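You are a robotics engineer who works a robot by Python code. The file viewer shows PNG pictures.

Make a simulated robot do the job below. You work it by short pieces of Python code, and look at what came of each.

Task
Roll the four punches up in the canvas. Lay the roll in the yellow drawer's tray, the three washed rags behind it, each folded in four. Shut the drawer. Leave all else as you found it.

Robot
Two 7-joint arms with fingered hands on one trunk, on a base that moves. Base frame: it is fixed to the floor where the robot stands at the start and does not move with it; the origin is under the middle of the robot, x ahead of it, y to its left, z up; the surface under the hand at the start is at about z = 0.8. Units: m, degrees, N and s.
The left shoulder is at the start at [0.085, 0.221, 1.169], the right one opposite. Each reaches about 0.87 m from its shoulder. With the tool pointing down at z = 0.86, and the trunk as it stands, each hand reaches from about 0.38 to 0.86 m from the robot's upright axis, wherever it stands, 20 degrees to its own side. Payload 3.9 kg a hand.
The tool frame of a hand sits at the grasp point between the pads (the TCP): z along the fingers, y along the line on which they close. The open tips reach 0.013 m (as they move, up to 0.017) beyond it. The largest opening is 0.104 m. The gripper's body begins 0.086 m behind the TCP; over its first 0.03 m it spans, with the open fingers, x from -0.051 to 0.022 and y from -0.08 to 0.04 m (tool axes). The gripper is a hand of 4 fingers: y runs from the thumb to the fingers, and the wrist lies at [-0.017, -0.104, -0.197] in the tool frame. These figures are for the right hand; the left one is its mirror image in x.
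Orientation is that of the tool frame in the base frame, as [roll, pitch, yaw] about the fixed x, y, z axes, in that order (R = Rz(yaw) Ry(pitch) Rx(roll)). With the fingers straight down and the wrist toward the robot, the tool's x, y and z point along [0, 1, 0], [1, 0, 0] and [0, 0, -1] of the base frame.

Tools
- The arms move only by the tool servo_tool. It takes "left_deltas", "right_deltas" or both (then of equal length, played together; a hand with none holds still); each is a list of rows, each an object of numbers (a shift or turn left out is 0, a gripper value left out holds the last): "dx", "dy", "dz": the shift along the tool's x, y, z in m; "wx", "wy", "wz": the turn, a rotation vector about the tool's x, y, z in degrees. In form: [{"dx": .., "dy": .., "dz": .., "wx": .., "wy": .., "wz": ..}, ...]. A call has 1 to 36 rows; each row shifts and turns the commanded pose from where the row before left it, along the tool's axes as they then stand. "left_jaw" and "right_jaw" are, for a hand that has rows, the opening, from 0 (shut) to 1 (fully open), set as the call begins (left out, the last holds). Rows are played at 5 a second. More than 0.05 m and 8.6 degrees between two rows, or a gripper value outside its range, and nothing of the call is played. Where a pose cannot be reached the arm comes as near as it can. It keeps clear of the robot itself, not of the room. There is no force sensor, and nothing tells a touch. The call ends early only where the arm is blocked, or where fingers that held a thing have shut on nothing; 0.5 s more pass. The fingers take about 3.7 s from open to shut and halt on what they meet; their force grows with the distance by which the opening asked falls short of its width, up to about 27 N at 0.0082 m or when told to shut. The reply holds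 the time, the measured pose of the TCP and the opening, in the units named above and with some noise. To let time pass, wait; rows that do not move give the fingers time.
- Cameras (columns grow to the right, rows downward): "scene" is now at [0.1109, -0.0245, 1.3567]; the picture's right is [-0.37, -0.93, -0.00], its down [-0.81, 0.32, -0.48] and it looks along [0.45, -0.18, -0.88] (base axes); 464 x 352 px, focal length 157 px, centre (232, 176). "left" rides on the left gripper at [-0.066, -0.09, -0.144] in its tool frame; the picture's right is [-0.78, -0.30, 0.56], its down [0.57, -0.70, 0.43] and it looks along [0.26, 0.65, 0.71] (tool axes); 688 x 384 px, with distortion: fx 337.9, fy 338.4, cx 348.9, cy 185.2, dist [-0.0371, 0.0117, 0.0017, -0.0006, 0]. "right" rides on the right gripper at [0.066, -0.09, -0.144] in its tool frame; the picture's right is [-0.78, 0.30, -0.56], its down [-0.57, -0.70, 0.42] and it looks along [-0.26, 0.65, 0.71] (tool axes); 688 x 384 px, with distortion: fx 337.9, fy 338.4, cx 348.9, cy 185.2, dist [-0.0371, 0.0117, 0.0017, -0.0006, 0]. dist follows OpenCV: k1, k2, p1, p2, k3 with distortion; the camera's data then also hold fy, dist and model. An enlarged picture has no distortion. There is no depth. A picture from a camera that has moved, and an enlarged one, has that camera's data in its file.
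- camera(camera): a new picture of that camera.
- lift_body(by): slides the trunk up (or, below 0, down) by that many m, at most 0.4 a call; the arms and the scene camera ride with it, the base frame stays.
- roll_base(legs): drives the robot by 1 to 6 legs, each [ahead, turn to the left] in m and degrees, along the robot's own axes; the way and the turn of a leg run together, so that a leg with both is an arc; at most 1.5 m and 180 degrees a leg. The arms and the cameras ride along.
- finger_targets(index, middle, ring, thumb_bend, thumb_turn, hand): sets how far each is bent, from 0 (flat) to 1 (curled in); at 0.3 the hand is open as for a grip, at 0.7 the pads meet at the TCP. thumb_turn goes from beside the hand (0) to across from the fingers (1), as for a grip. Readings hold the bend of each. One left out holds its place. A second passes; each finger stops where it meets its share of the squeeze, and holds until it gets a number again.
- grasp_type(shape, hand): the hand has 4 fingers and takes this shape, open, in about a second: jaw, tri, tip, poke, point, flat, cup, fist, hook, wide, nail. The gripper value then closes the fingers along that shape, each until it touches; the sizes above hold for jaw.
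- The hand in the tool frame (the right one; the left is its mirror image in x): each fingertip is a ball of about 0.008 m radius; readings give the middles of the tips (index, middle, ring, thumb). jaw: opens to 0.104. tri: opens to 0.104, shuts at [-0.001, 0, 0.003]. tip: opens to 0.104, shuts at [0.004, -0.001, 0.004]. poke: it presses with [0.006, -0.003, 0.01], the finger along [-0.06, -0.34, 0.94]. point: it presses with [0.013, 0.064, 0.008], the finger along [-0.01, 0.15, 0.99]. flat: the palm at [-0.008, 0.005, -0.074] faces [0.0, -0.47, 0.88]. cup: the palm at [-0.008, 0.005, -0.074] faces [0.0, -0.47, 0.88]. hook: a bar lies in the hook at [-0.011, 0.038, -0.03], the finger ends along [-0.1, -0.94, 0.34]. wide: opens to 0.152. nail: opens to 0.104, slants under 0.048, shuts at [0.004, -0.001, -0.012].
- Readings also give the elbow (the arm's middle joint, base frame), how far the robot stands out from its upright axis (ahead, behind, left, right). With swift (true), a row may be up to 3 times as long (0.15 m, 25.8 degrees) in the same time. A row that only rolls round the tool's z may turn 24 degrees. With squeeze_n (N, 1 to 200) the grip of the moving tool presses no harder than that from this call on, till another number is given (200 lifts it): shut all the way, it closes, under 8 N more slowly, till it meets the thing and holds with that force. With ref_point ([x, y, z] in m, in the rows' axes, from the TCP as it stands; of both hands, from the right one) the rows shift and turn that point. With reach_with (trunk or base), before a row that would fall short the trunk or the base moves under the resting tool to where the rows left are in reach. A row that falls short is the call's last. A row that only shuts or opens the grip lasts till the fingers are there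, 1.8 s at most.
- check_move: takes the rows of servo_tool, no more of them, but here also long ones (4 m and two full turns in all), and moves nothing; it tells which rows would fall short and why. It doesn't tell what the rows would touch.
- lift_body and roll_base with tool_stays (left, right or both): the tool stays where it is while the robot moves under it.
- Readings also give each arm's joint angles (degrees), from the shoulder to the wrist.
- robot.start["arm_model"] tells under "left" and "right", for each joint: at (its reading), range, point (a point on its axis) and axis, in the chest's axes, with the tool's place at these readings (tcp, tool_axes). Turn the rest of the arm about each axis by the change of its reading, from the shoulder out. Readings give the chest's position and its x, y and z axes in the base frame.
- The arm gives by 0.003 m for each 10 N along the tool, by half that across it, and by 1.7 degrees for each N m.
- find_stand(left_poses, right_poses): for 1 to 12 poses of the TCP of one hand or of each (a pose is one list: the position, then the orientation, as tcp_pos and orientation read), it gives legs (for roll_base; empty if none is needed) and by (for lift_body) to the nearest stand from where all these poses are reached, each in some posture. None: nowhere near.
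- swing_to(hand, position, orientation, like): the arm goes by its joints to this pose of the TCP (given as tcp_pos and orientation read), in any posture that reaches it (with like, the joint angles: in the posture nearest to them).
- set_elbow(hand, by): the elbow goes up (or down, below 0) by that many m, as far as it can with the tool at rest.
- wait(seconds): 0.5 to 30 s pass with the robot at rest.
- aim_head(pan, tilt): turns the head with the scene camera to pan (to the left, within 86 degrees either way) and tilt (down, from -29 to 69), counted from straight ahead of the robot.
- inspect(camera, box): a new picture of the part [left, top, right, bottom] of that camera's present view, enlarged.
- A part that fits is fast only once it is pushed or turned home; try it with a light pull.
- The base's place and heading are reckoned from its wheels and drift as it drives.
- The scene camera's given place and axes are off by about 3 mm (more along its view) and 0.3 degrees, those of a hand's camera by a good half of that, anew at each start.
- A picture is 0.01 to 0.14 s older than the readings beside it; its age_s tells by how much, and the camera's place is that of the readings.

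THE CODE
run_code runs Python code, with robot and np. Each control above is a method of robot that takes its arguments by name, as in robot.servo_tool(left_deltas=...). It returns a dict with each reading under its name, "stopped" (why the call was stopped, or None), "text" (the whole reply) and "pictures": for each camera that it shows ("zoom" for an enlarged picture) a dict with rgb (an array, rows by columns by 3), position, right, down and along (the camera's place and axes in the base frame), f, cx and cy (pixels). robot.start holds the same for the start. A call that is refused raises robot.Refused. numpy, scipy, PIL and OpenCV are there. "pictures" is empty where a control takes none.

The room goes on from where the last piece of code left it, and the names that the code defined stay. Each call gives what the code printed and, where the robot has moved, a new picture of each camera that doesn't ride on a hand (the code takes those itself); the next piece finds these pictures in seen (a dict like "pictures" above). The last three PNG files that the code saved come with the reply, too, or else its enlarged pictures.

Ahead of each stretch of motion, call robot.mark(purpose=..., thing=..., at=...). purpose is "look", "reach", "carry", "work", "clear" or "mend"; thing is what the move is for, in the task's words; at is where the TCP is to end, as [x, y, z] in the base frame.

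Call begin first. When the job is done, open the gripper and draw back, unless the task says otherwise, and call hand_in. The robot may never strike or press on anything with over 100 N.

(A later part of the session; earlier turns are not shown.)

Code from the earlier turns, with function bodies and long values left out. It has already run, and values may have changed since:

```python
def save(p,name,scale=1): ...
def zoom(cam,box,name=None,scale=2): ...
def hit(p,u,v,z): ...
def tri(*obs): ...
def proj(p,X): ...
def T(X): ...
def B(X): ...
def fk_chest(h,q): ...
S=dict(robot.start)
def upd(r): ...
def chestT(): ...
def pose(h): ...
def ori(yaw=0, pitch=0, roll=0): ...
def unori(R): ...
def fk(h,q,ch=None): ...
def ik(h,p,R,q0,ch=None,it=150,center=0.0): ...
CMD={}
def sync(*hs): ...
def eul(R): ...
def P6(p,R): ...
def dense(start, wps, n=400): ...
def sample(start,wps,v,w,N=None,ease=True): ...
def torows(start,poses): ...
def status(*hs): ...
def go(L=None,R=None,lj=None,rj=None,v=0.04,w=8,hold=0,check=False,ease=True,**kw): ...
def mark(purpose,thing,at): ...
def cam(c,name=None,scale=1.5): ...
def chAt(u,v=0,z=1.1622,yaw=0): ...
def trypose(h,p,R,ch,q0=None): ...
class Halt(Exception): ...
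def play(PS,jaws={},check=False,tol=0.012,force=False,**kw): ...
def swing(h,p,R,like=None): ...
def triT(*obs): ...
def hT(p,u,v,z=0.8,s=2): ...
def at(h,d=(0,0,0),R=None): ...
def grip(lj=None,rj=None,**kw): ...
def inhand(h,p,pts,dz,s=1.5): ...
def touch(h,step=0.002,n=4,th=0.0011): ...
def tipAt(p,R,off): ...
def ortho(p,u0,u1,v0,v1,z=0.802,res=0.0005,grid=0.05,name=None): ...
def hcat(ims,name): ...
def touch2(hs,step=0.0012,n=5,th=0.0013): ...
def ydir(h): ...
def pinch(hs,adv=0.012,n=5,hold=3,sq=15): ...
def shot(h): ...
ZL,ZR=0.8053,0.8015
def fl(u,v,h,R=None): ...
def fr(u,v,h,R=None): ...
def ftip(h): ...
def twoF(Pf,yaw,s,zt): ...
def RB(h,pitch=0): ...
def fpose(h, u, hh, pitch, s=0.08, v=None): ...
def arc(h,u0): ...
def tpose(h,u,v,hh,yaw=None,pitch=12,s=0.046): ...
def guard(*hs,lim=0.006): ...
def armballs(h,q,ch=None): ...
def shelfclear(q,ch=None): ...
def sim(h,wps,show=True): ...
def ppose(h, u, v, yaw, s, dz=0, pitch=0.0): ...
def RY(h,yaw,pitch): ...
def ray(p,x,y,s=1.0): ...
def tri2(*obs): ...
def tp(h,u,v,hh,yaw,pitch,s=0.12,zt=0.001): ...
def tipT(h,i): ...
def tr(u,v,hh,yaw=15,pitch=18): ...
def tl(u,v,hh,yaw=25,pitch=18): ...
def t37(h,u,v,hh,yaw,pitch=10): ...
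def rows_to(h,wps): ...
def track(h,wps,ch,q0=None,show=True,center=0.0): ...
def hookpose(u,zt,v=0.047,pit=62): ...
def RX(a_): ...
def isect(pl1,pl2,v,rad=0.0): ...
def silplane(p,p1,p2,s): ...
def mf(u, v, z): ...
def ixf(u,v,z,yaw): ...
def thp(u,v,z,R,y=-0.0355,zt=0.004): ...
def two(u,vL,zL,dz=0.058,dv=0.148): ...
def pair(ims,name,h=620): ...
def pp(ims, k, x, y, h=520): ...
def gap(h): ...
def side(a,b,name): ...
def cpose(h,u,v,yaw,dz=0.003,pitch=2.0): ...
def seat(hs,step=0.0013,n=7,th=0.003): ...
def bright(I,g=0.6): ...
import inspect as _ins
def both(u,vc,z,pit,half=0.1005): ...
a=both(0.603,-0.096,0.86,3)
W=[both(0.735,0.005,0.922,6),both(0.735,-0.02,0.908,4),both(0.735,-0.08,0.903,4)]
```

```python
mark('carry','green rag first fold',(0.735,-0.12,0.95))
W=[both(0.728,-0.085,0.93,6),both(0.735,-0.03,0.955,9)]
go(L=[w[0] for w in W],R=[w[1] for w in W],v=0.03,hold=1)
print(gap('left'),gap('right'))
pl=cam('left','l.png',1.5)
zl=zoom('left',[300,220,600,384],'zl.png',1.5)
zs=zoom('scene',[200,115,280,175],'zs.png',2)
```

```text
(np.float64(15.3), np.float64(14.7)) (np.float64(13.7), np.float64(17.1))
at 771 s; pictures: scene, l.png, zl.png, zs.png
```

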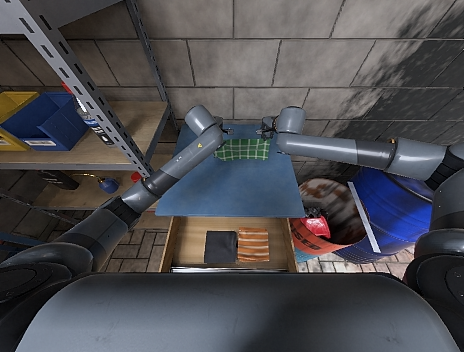

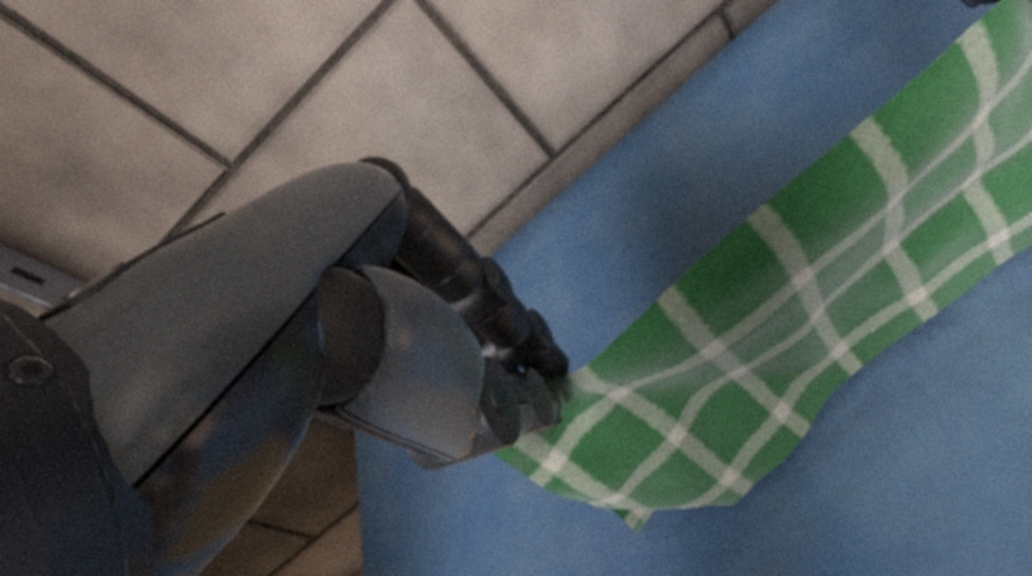

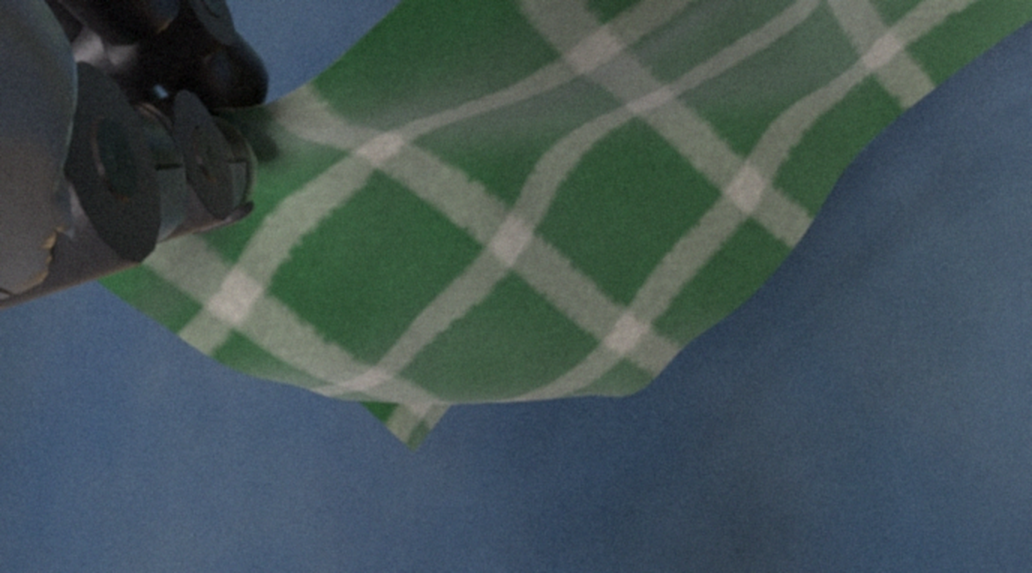

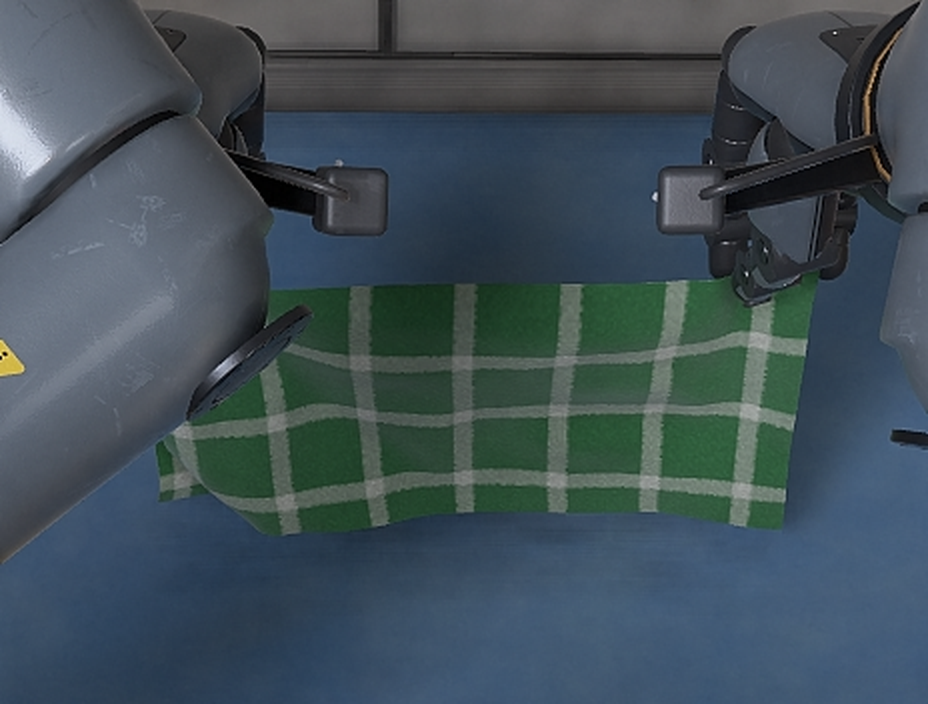

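```python
pr=cam('right','r.png',1.5)
print('c3',tri2((zl,413,450,1.5),(zs,160,501,2)))
print('x16',tri2((zl,627,335,1.5),(zs,288,505,2)),'hem6',tri2((zl,662,367,1.5),(zs,291,534,2)))
print('x15',tri2((zl,746,190,1.5),(zs,375,489,2)),'hem5',tri2((zl,800,232,1.5),(zs,379,524,2)))
print('x14',tri2((zl,882,52,1.5),(zs,463,479,2)),'hem4',tri2((zl,918,97,1.5),(zs,464,512,2)))
print('x26',tri2((zl,511,243,1.5),(zs,278,420,2)),'x27',tri2((zl,370,380,1.5),(zs,183,432,2)))
```

```text
c3 (array([0.7301, 0.1034, 0.8206]), np.float64(3.7))
x16 (array([0.7232, 0.0474, 0.8243]), np.float64(2.9)) hem6 (array([0.7198, 0.0468, 0.8093]), np.float64(3.1))
x15 (array([0.7365, 0.0091, 0.8191]), np.float64(1.6)) hem5 (array([0.7284, 0.0067, 0.8055]), np.float64(1.0))
x14 (array([ 0.7432, -0.0309,  0.819 ]), np.float64(0.3)) hem4 (array([ 0.7382, -0.0317,  0.8029]), np.float64(0.0))
x26 (array([0.7312, 0.0502, 0.8681]), np.float64(3.0)) x27 (array([0.7234, 0.0885, 0.8704]), np.float64(3.5))
at 772 s; pictures: r.png
```

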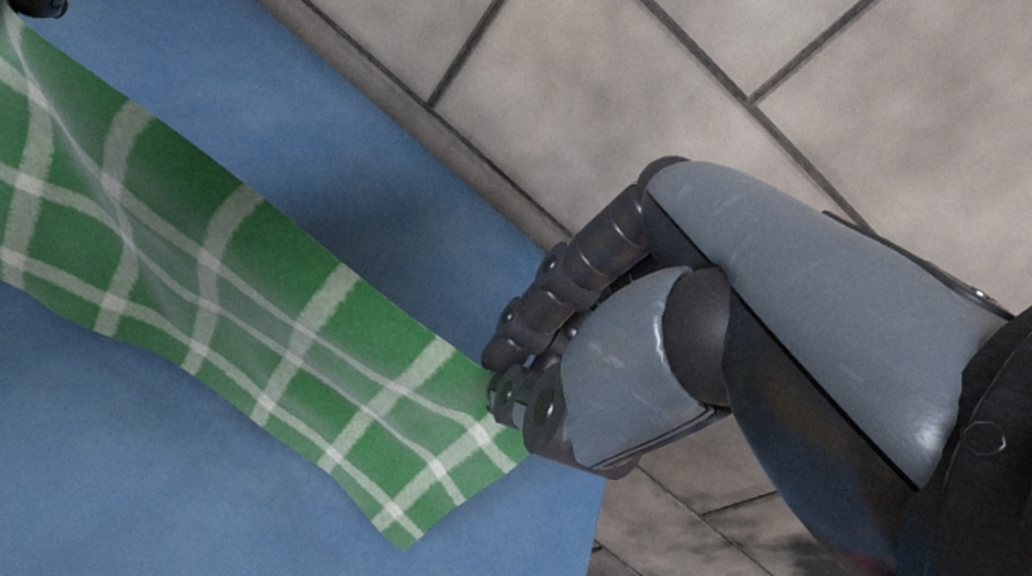

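```python
mark('work','green rag corner',(0.735,-0.13,0.96))
seq=[(0.755,0.965),(0.695,0.975),(0.76,0.965),(0.70,0.975),(0.735,0.96),(0.735,0.96),(0.735,0.96),(0.735,0.96)]
W=[both(u,-0.03,z,9) for u,z in seq]
play({'left':[w[0] for w in W],'right':[w[1] for w in W]},swift=True)
print(gap('left'),gap('right')); status()
zl=zoom('left',[300,220,600,384],'zl.png',1.5)
zs=zoom('scene',[200,115,280,175],'zs.png',2)
```

```text
(np.float64(15.3), np.float64(14.7)) (np.float64(13.7), np.float64(17.1))
L p [0.7338 0.0715 0.9609] ypr [-7.1  9.3  0.2] err mm [-1.2  1.  -0.6] w 0.0 bend [0.7, 0.71, 0.72, 0.7, 1.0] q [37.1, 26.3, -38.7, 101.0, 13.3, -75.8, 44.9] elb [0.35 0.32 1.01]
R p [ 0.7352 -0.1308  0.9587] ypr [6.9 9.1 0.4] err mm [ 0.2 -0.3  0.2] w 0.0011 bend [0.7, 0.71, 0.72, 0.69, 1.0] q [63.7, 63.8, -77.3, 109.6, 33.4, -53.1, 75.4] elb [ 0.37 -0.42  1.19]
at 774 s; pictures: scene, zl.png, zs.png
```

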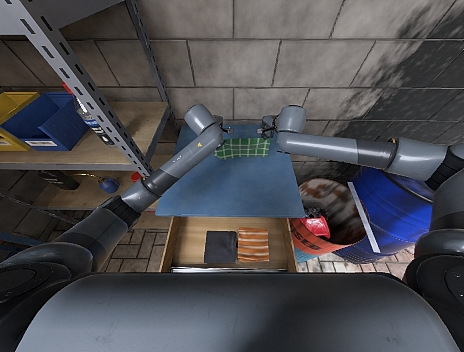

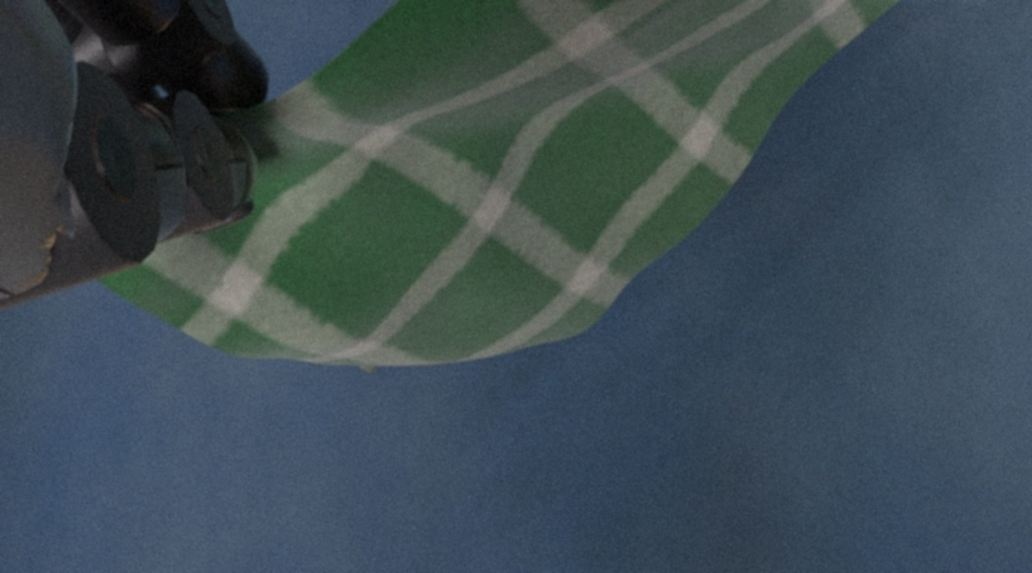

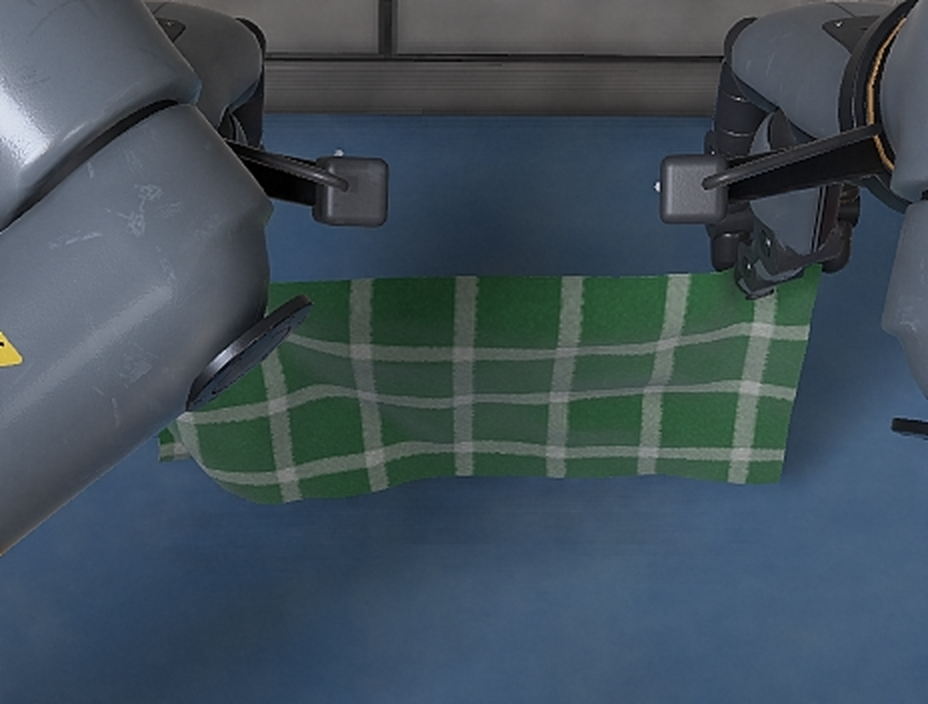

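```python
zl=zoom('left',[300,220,600,384],'zl.png',1.5)
zs=zoom('scene',[208,140,238,163],'zs.png',1.5)
zr=zoom('right',[0,100,160,260],'zr.png',1.5)
```

```text
at 777 s; pictures: zl.png, zs.png, zr.png
```

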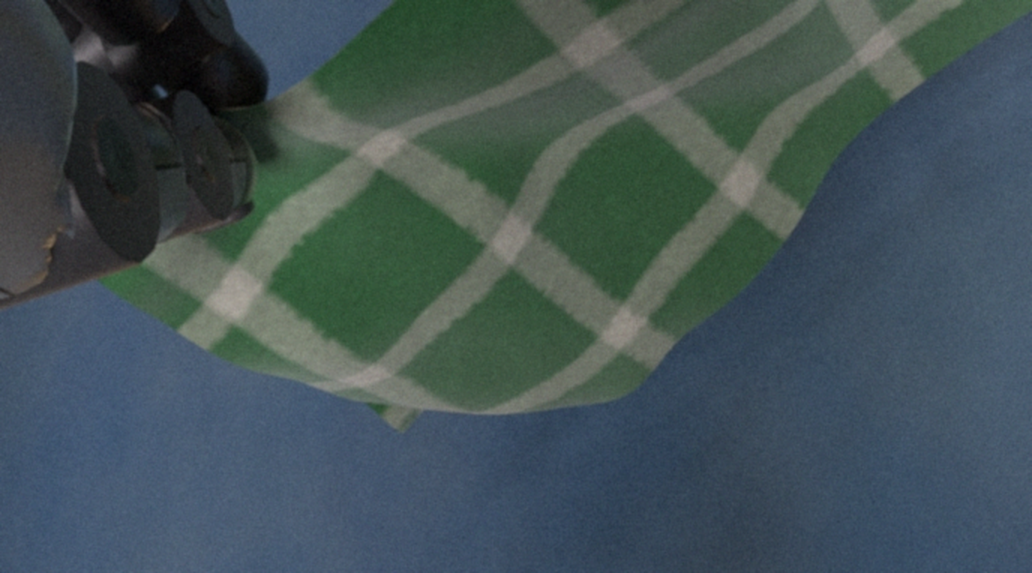

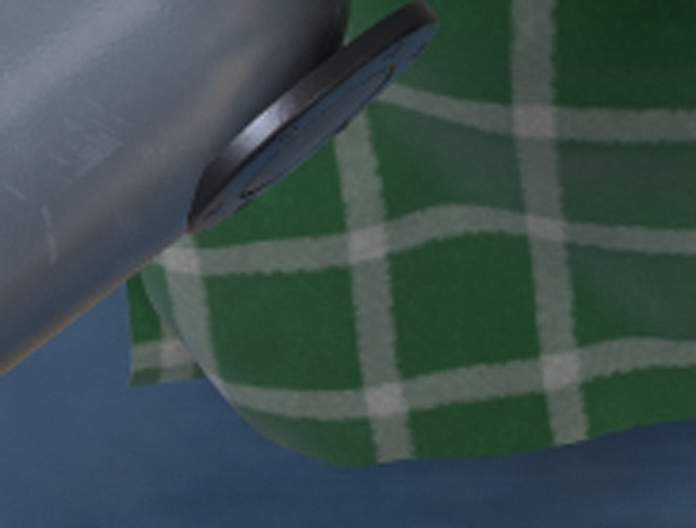

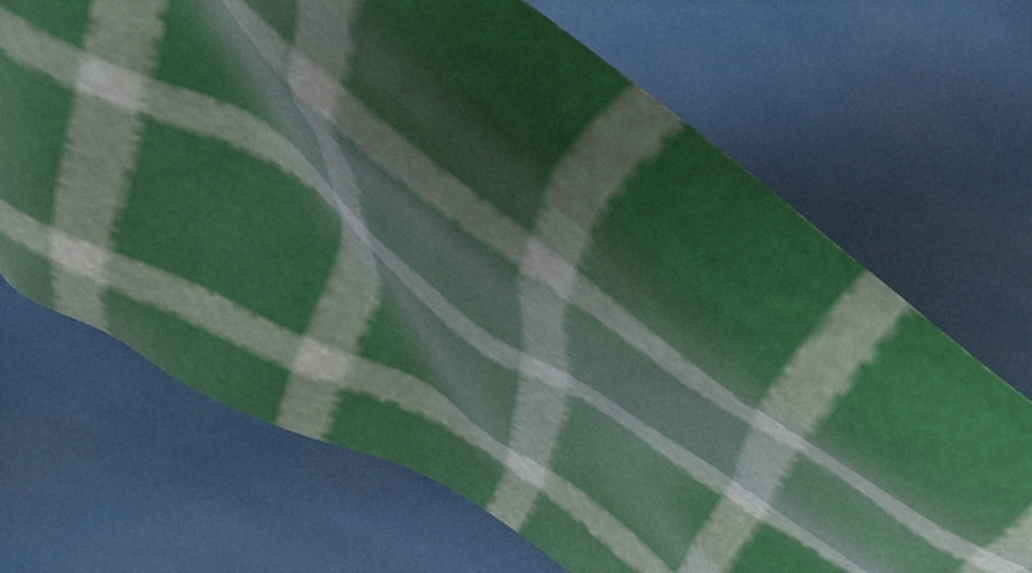

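```python
mark('carry','green rag first fold',(0.545,-0.091,0.827))
W=[both(0.705,-0.022,0.926,10),both(0.66,-0.008,0.902,12),both(0.605,0.004,0.864,14),both(0.565,0.0095,0.834,14),both(0.545,0.0095,0.827,14)]
go(L=[w[0] for w in W],R=[w[1] for w in W],v=0.02,hold=1)
status()
pl=cam('left','l.png',1.5); pr=cam('right','r.png',1.5)
zs=zoom('scene',[185,150,275,215],'zs.png',2)
```

```text
L p [0.5443 0.1112 0.8274] ypr [-7.1 14.   0. ] err mm [-0.7  1.2 -1.1] w 0.0 bend [0.7, 0.71, 0.72, 0.7, 1.0] q [-2.8, 38.6, -47.4, 124.2, -18.7, -59.6, 58.4] elb [0.15 0.39 0.97]
R p [ 0.546  -0.0904  0.8252] ypr [ 6.7 13.9  0.1] err mm [ 1.   0.6 -0.3] w 0.0011 bend [0.7, 0.71, 0.72, 0.69, 1.0] q [38.5, 61.5, -88.5, 126.0, -14.0, -66.2, 100.9] elb [ 0.31 -0.44  1.1 ]
at 780 s; pictures: scene, l.png, r.png, zs.png
```

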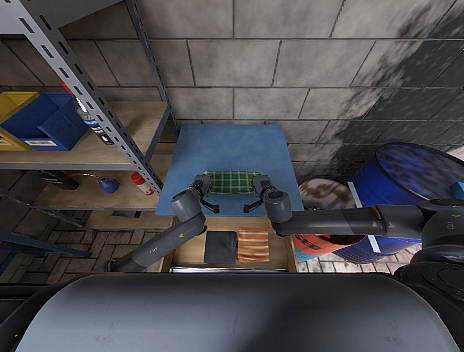

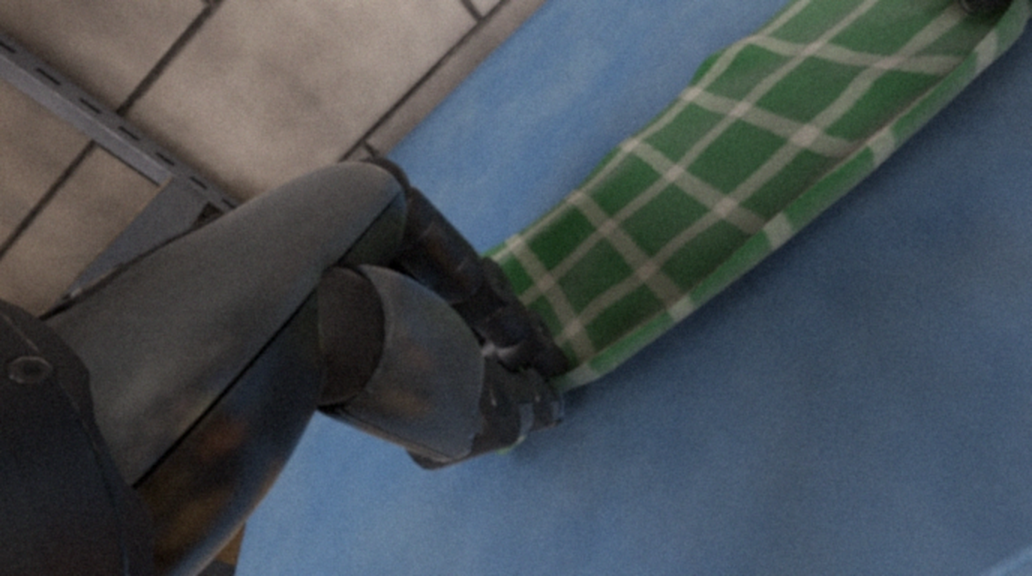

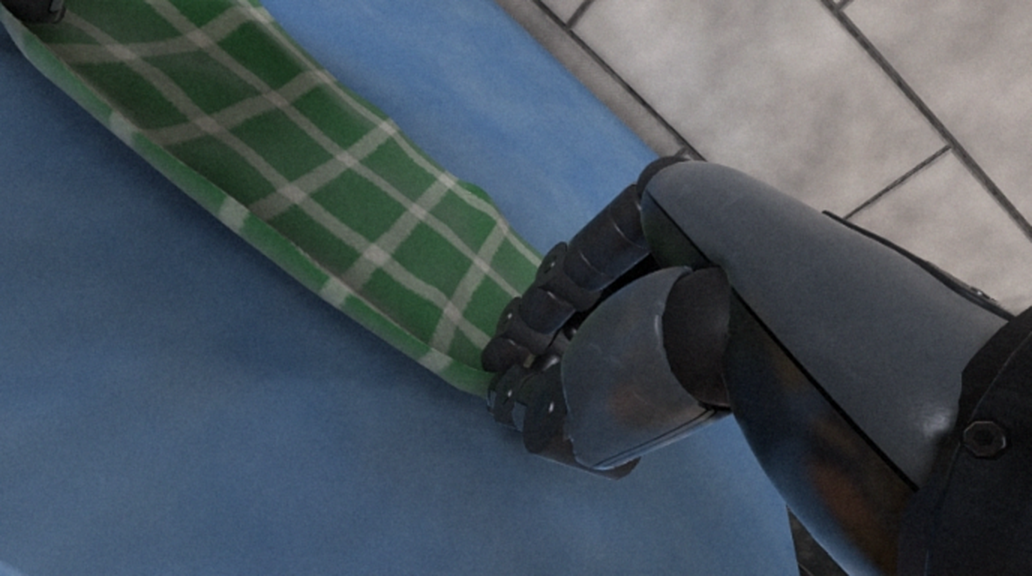

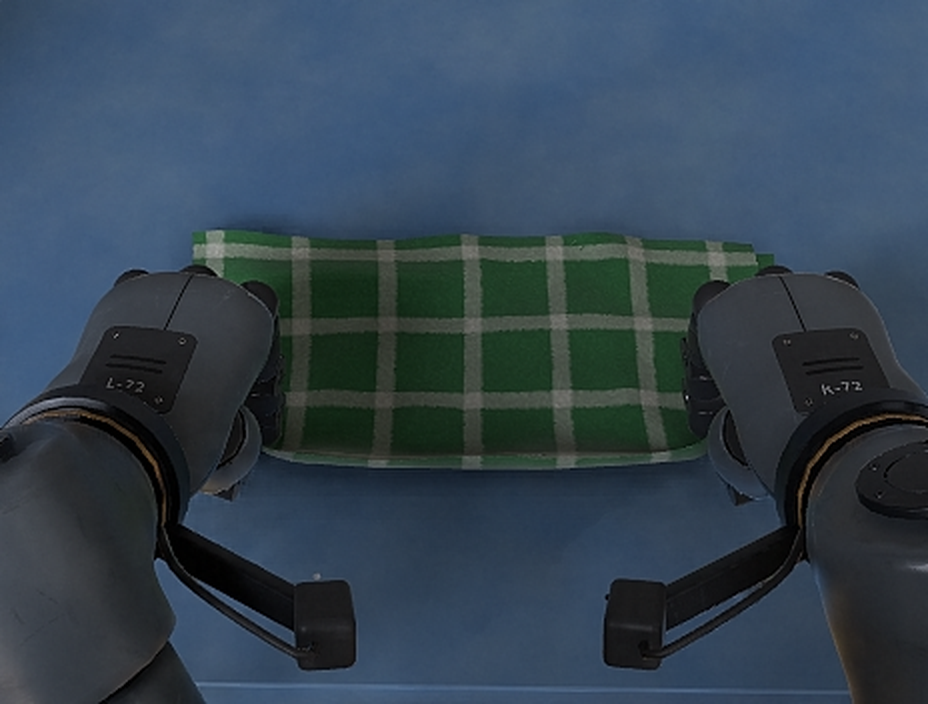

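```python
mark('clear','green rag',(0.585,-0.115,0.88))
play({h:[at(h,np.array([-0.0006,0,0.0004])*(i+1)) for i in range(6)] for h in('left','right')},{'left':0.3,'right':0.3})
go(L=[at('left',(-0.004,0.004,0.035)),(np.array([0.63,0.185,0.91]),ori(-22,10,0))],R=[at('right',(-0.004,-0.004,0.035)),(np.array([0.585,-0.115,0.88]),ori(70,3,0))],rj=0.37,v=0.035,hold=1)
status()
pl=cam('left','l.png',1.5)
zs=zoom('scene',[193,158,269,205],'zs.png',2)
I=ortho(zs,0.48,0.72,-0.16,0.18,z=0.806,res=0.0004,name='o.png')
```

```text
L p [0.6291 0.1854 0.91  ] ypr [-22.   10.3   0.1] err mm [-0.9  0.4  0. ] w 0.0297 bend [0.58, 0.58, 0.58, 0.59, 1.0] q [12.0, 56.7, -32.1, 124.8, 29.0, -53.4, 34.3] elb [0.22 0.46 1.05]
R p [ 0.5851 -0.1151  0.8795] ypr [69.9  3.3  0.1] err mm [ 0.1 -0.1 -0.5] w 0.0381 bend [0.55, 0.55, 0.55, 0.56, 1.0] q [109.2, 61.6, -144.8, 117.9, 58.8, 9.8, 28.4] elb [ 0.39 -0.38  1.34]
at 786 s; pictures: scene, l.png, zs.png, o.png
```

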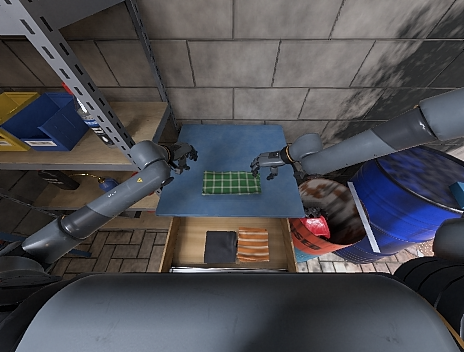

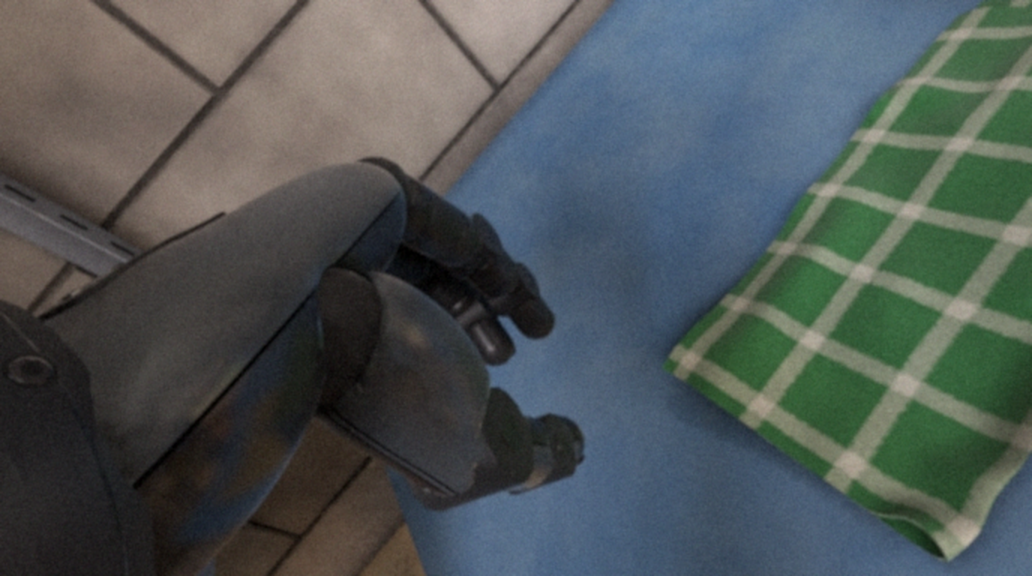

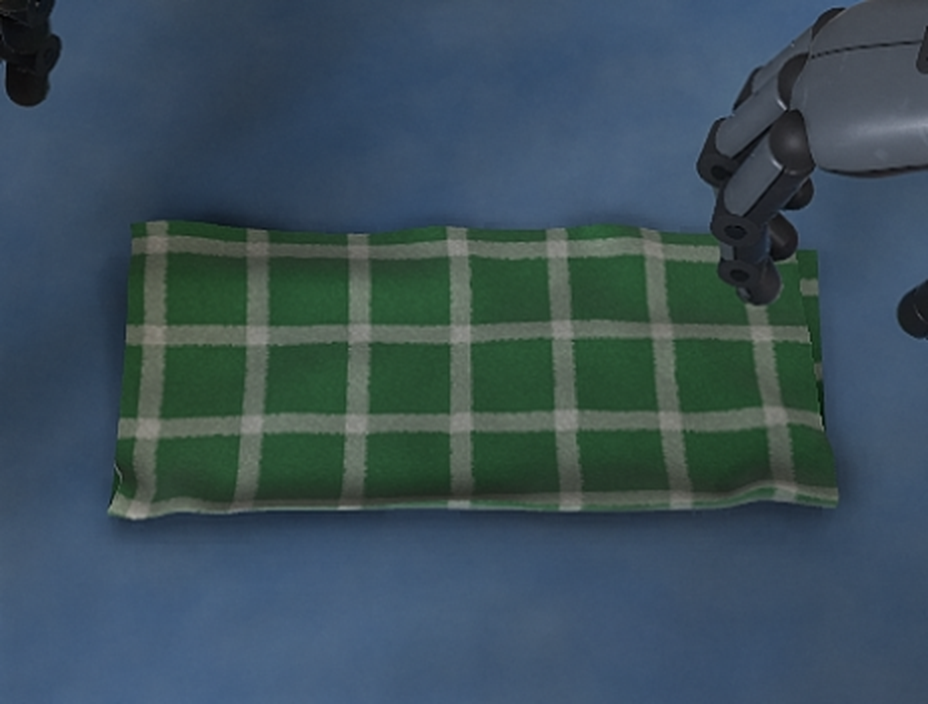

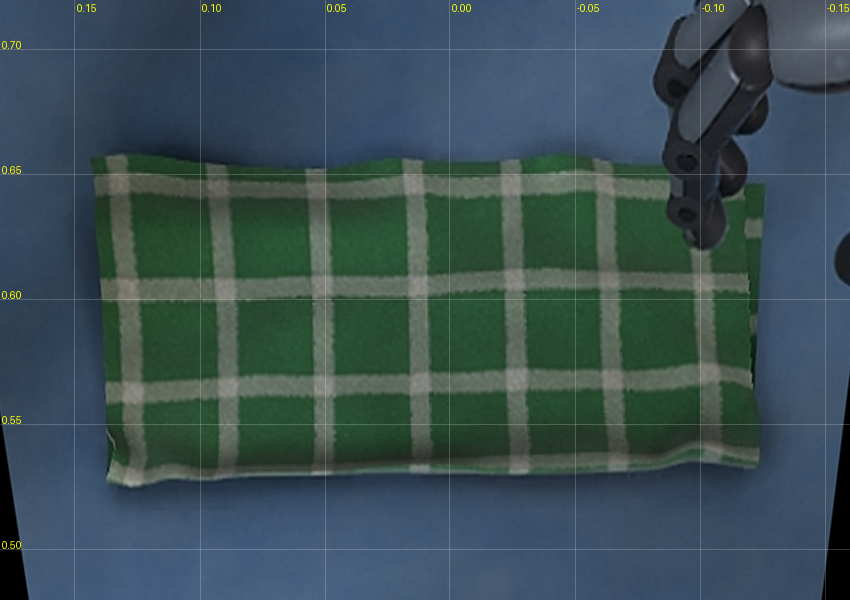

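```python
zl=zoom('left',[420,170,560,310],'zl.png',1.5)
uc,vc=0.591+0.008,0.009+0.003
wp=[cpose('right',uc,vc-0.01,90,0.03,0.8),cpose('right',uc,vc,90.5,0.002,0.8)]
track('right',wp,chestT(),center=0.01)
print(robot.check_move(right_deltas=torows(CMD['right'],sample(CMD['right'],wp,0.03,6)))['text'])
```

```text
r [0.6  0.   0.84] err 0.000 q [ 105.   36. -141.   96.   37.   22.   51.] elb [ 0.45 -0.27  1.3 ] wr [ 0.62 -0.11  1.04] 
r [0.6  0.01 0.82] err 0.000 q [  99.   34. -138.   91.   32.   21.   53.] elb [ 0.46 -0.27  1.27] wr [ 0.62 -0.1   1.01] 
every row is in reach
right fingertips at the last pose, as now bent (base frame): [[0.558, -0.197, 0.812], [0.577, -0.205, 0.812], [0.596, -0.213, 0.816], [0.545, -0.251, 0.813]]
at 786 s; pictures: scene, zl.png
```

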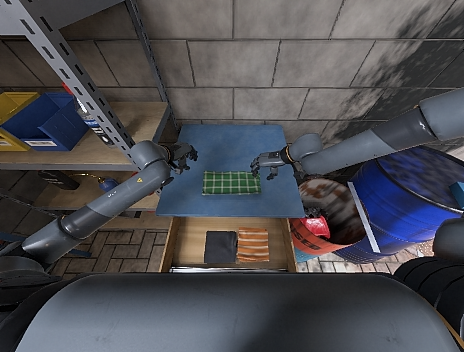

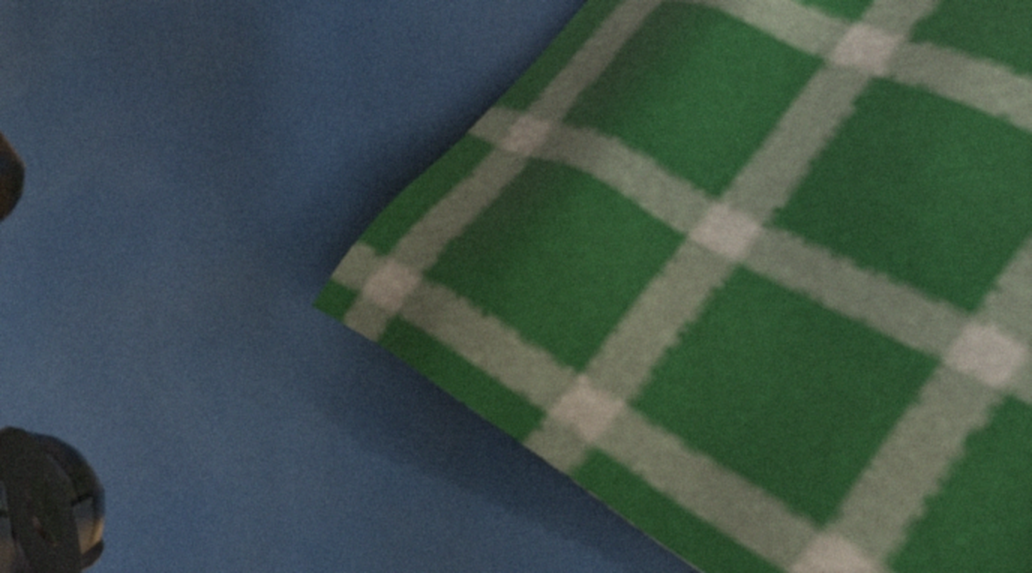

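```python
pr=cam('right','r.png',1.5)
for X in [(0.655,0.143,0.812),(0.53,0.137,0.81)]:
    print(proj(pr,B(np.array(X))))
```

```text
[358.645   80.1037]
[258.2015  29.8281]
at 786 s; pictures: r.png
```

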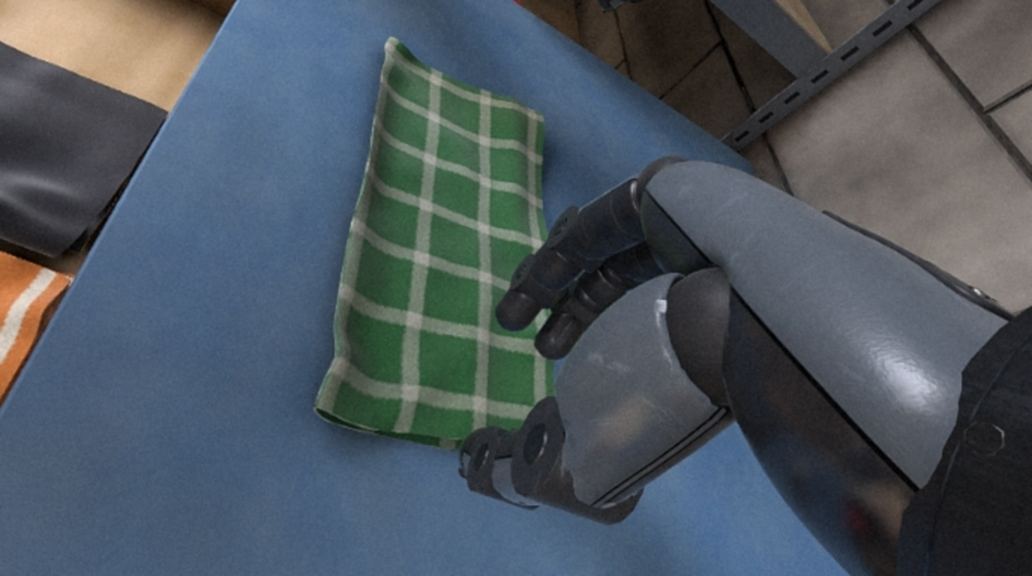

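```python
zr=zoom('right',[280,40,380,140],'zr.png',1.5)
```

```text
at 786 s; pictures: zr.png
```

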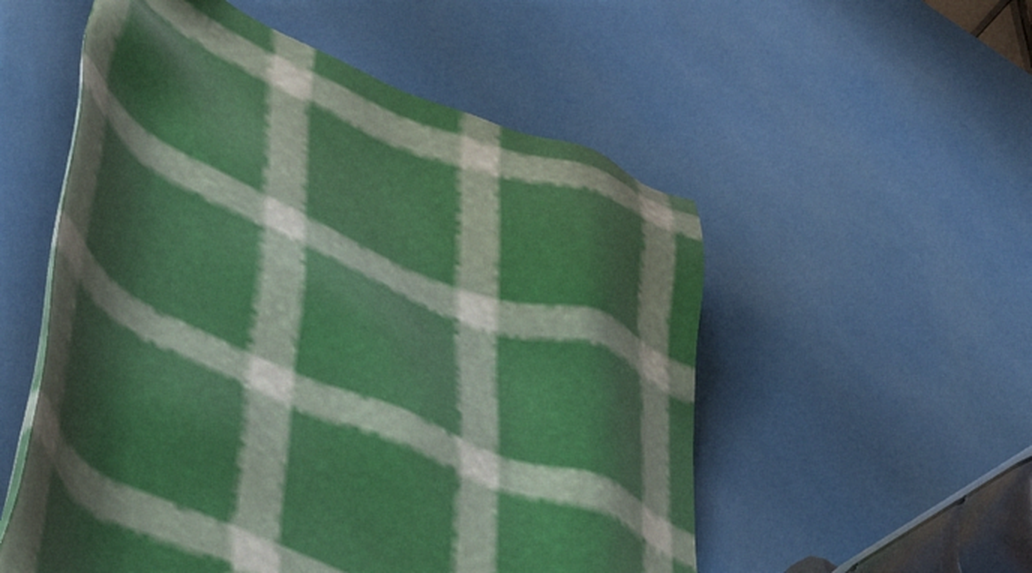

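```python
for n,a,b in [('c3',(697,201),(315,305)),('77',(655,211),(388,287)),('76',(653,367),(527,133)),('67',(480,157),(588,407)),('66',(476,313),(725,228)),('65',(477,464),(868,48)),('56',(283,218),(988,353))]:
    print(n,tri2((zr,*a,1.5),(zl,*b,1.5)))
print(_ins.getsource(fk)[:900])
```

```text
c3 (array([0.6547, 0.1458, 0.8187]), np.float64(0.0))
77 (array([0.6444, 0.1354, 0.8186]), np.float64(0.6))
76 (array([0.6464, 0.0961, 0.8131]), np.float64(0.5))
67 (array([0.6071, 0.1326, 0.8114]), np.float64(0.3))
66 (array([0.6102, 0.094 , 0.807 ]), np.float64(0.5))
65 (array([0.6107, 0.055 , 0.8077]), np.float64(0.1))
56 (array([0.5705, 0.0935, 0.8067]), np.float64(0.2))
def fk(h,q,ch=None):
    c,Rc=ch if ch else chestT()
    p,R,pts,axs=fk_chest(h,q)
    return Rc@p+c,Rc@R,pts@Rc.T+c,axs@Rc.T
at 786 s; pictures: none, as the robot has not moved
```

```python
def tl(u,v,hh,yaw=-50,pit=38,s=0.046): return tp('left',u,v,hh,yaw,pit,s,0.003)
wl=[tl(0.622,0.172,0.03),tl(0.627,0.163,0.001),tl(0.644,0.139,0.001),(np.array([0.63,0.11,0.87]),ori(-50,38,0))]
track('left',wl,chestT(),center=0.01)
sim('left',wl)
print(np.round(np.array(S['left_fingertips']),4))
```

```text
l [0.63 0.16 0.86] err 0.000 q [ 25.  72. -64. 109.  47.  14.  11.] elb [0.25 0.48 1.12] wr [0.51 0.33 0.95] clr 0.001
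l [0.64 0.15 0.83] err 0.000 q [ 26.  66. -66. 104.  45.  15.  11.] elb [0.26 0.47 1.1 ] wr [0.52 0.32 0.92] clr -0.000
l [0.65 0.13 0.83] err 0.000 q [ 27.  62. -65. 101.  45.  12.  11.] elb [0.27 0.46 1.08] wr [0.54 0.29 0.92] clr -0.001
l [0.63 0.11 0.87] err 0.000 q [ 18.  63. -53. 112.  43.   3.   9.] elb [0.24 0.47 1.07] wr [0.51 0.28 0.96] clr 0.011
left min shelf clearance -0.002 max err 0.000 q [ 19.  63. -52. 114.  57.   1.  -4.] elb [0.24 0.47 1.08] wr [0.51 0.28 0.96]
[[-0.0088  0.0231  0.0036]
 [ 0.0109  0.0233  0.0039]
 [ 0.0318  0.024  -0.0007]
 [-0.0002 -0.0244  0.0035]]
at 786 s; pictures: none, as the robot has not moved
```

```python
def fl(u,v,hh,yaw=-8,pit=-24):
    R=ori(yaw,pit,0); c=np.array([u,v,ZL+0.009+hh]); return c-R@np.array([-0.0088,0.0231,0.0036]),R
wl=[fl(0.68,0.135,0.035),fl(0.674,0.127,0.001),fl(0.651,0.129,0.001),(np.array([0.615,0.115,0.875]),ori(-8,-15,0))]
track('left',wl,chestT(),center=0.01)
sim('left',wl)
print(robot.check_move(left_deltas=torows(CMD['left'],sample(CMD['left'],wl,0.03,6)))['text'])
p,R=wl[2]
print([np.round(p+R@np.array(f),4) for f in S['left_fingertips']])
```

```text
l [0.66 0.15 0.86] err 0.000 q [ 45.  42. -51.  95.  52. -83.  43.] elb [0.37 0.38 1.07] wr [0.65 0.17 1.08] clr 0.053
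l [0.66 0.14 0.83] err 0.000 q [ 44.  41. -55.  93.  50. -79.  45.] elb [0.36 0.37 1.07] wr [0.64 0.16 1.05] clr 0.074
l [0.63 0.14 0.83] err 0.000 q [ 42.  45. -56. 100.  50. -79.  48.] elb [0.35 0.39 1.07] wr [0.62 0.16 1.05] clr 0.081
l [0.62 0.12 0.88] err 0.000 q [ 41.  50. -56. 114.  43. -79.  58.] elb [0.34 0.41 1.08] wr [0.57 0.14 1.09] clr 0.094
left min shelf clearance 0.049 max err 0.000 q [ 33.  42. -47. 112.  37. -85.  51.] elb [0.33 0.39 1.04] wr [0.57 0.14 1.09]
every row is in reach
left fingertips at the last pose, as now bent (base frame): [[0.623, -0.155, 0.864], [0.633, -0.138, 0.864], [0.646, -0.121, 0.868], [0.589, -0.124, 0.877]]
[array([0.651 , 0.129 , 0.8153]), array([0.6538, 0.1485, 0.8149]), array([0.6592, 0.1688, 0.8189]), array([0.6093, 0.1435, 0.8347])]
at 786 s; pictures: scene
```

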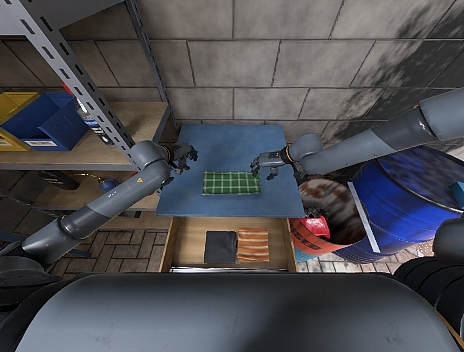

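```python
mark('reach','green rag corner',(0.655,0.135,0.825))
go(L=[fl(0.675,0.132,0.03,-2,-22),fl(0.673,0.126,0.002,0,-24)],v=0.025)
touch2(['left'],step=0.0012,n=5,th=0.0013)
status('left'); print([np.round(tipT('left',i),4) for i in range(4)])
zl=zoom('left',[260,170,480,330],'zl.png',1.5)
zr=zoom('right',[300,20,420,140],'zr.png',1.5)
```

```text
left touch z 0.8248 cmd 0.8230
L p [0.653  0.1355 0.8248] ypr [ -0.  -23.7   0.1] err mm [-0.3  0.7  1.8] w 0.03 bend [0.59, 0.58, 0.58, 0.59, 1.0] q [37.4, 34.6, -46.0, 92.9, 40.5, -85.2, 48.6] elb [0.35 0.35 1.03]
[array([0.6716, 0.1271, 0.8125]), array([0.6728, 0.1464, 0.8119]), array([0.6753, 0.1673, 0.8158]), array([0.6293, 0.1353, 0.8314])]
at 790 s; pictures: scene, zl.png, zr.png
```

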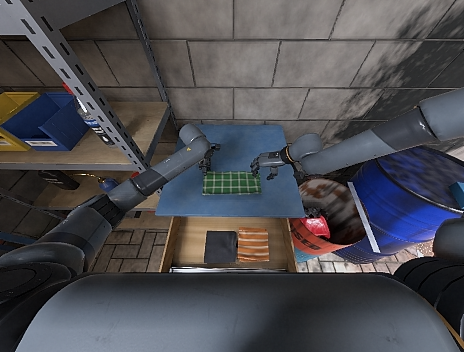

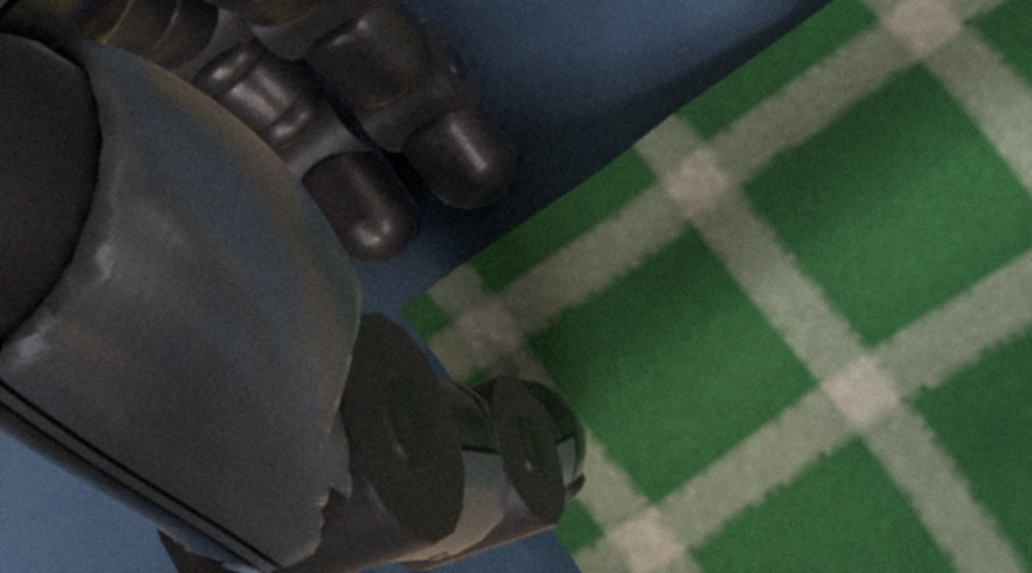

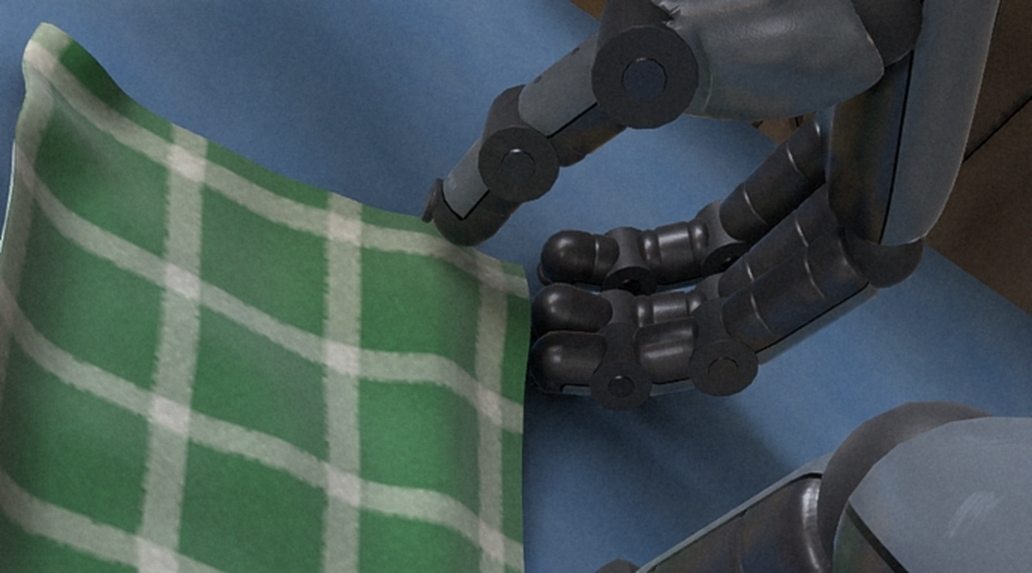

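```python
mark('work','green rag corner',(0.63,0.135,0.826))
go(L=[at('left',(-0.003,0,0.0015)),at('left',(-0.024,-0.001,0.0018))],v=0.007)
status('left'); print([np.round(tipT('left',i),4) for i in range(4)])
zl=zoom('left',[260,170,480,330],'zl.png',1.5)
zr=zoom('right',[300,20,420,140],'zr.png',1.5)
```

```text
L p [0.6299 0.1347 0.8263] ypr [ -0.  -23.6   0.1] err mm [0.5 0.9 1.5] w 0.0313 bend [0.57, 0.58, 0.58, 0.59, 1.0] q [34.0, 36.4, -45.6, 99.1, 39.3, -86.8, 50.8] elb [0.33 0.36 1.02]
[array([0.6505, 0.1258, 0.8132]), array([0.6497, 0.1456, 0.8134]), array([0.6522, 0.1665, 0.8174]), array([0.6061, 0.1345, 0.8329])]
at 792 s; pictures: scene, zl.png, zr.png
```

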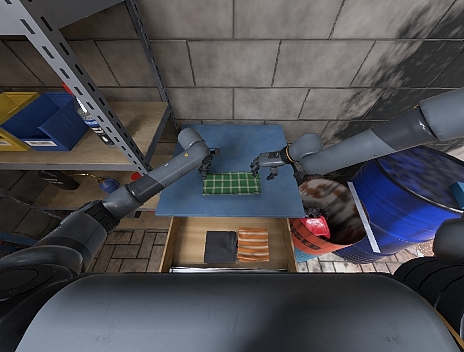

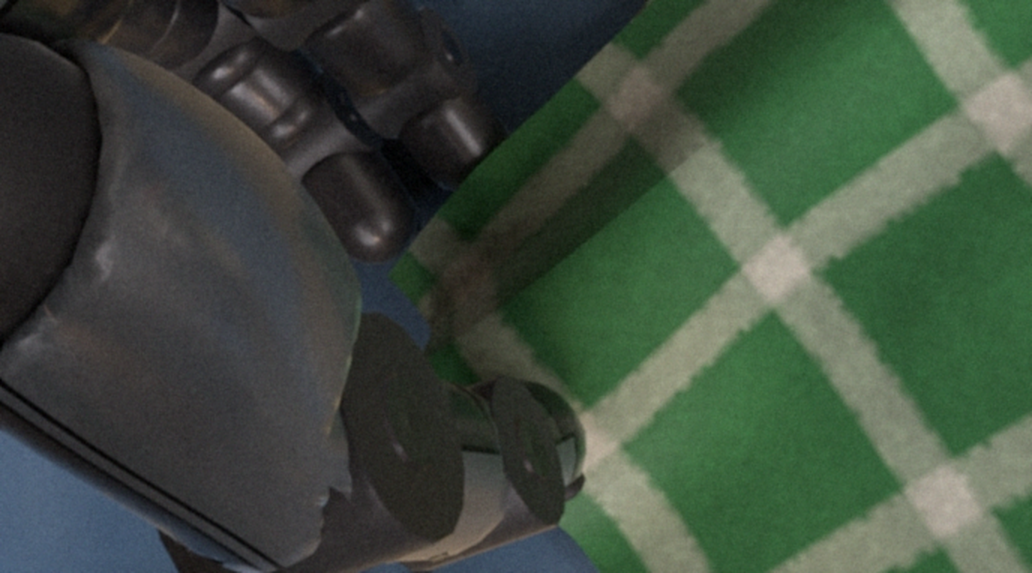

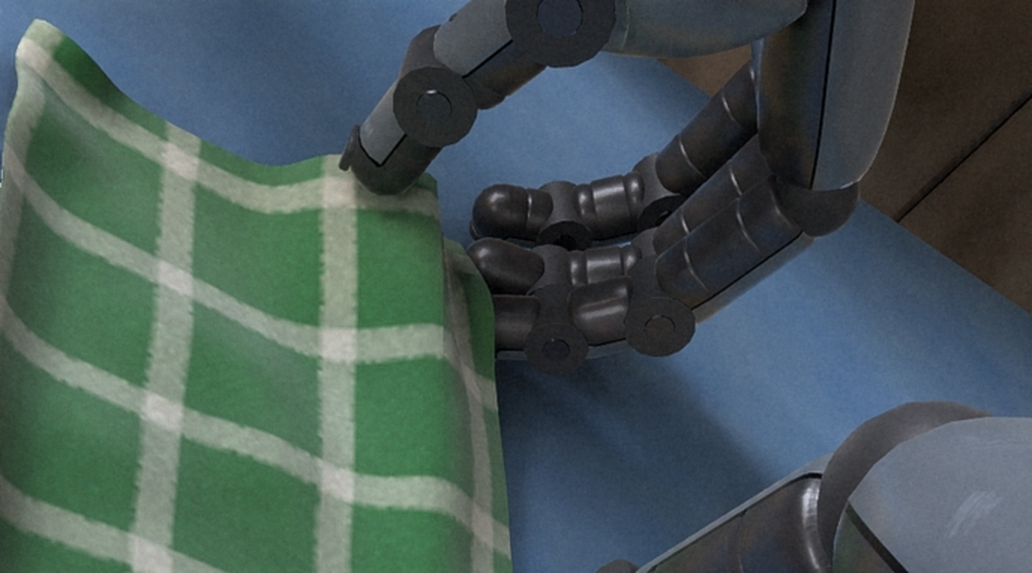

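```python
play({'left':[at('left',np.array([0.002,-0.001,0.008])*min(1,(i+1)/4)) for i in range(8)]},{'left':0},squeeze_n=12)
print(gap('left'))
go(L=[(np.array([0.622,0.125,0.86]),ori(0,-20,0)),(np.array([0.607,0.112,0.878]),ori(0,-15,0))],v=0.015,hold=1)
print(gap('left')); status('left')
zl=cam('left','zl.png',1.5)
zr=zoom('right',[250,0,420,150],'zr.png',1.5)
zs=zoom('scene',[193,158,269,205],'zs.png',2)
```

```text
(np.float64(10.7), np.float64(11.8))
(np.float64(13.3), np.float64(13.3))
L p [0.6057 0.1131 0.8771] ypr [  0.  -15.1   0.2] err mm [-1.3  1.1 -0.9] w 0.0 bend [0.7, 0.71, 0.71, 0.7, 1.0] q [31.6, 39.9, -45.9, 114.3, 32.4, -90.2, 58.6] elb [0.32 0.38 1.03]
at 796 s; pictures: scene, zl.png, zr.png, zs.png
```

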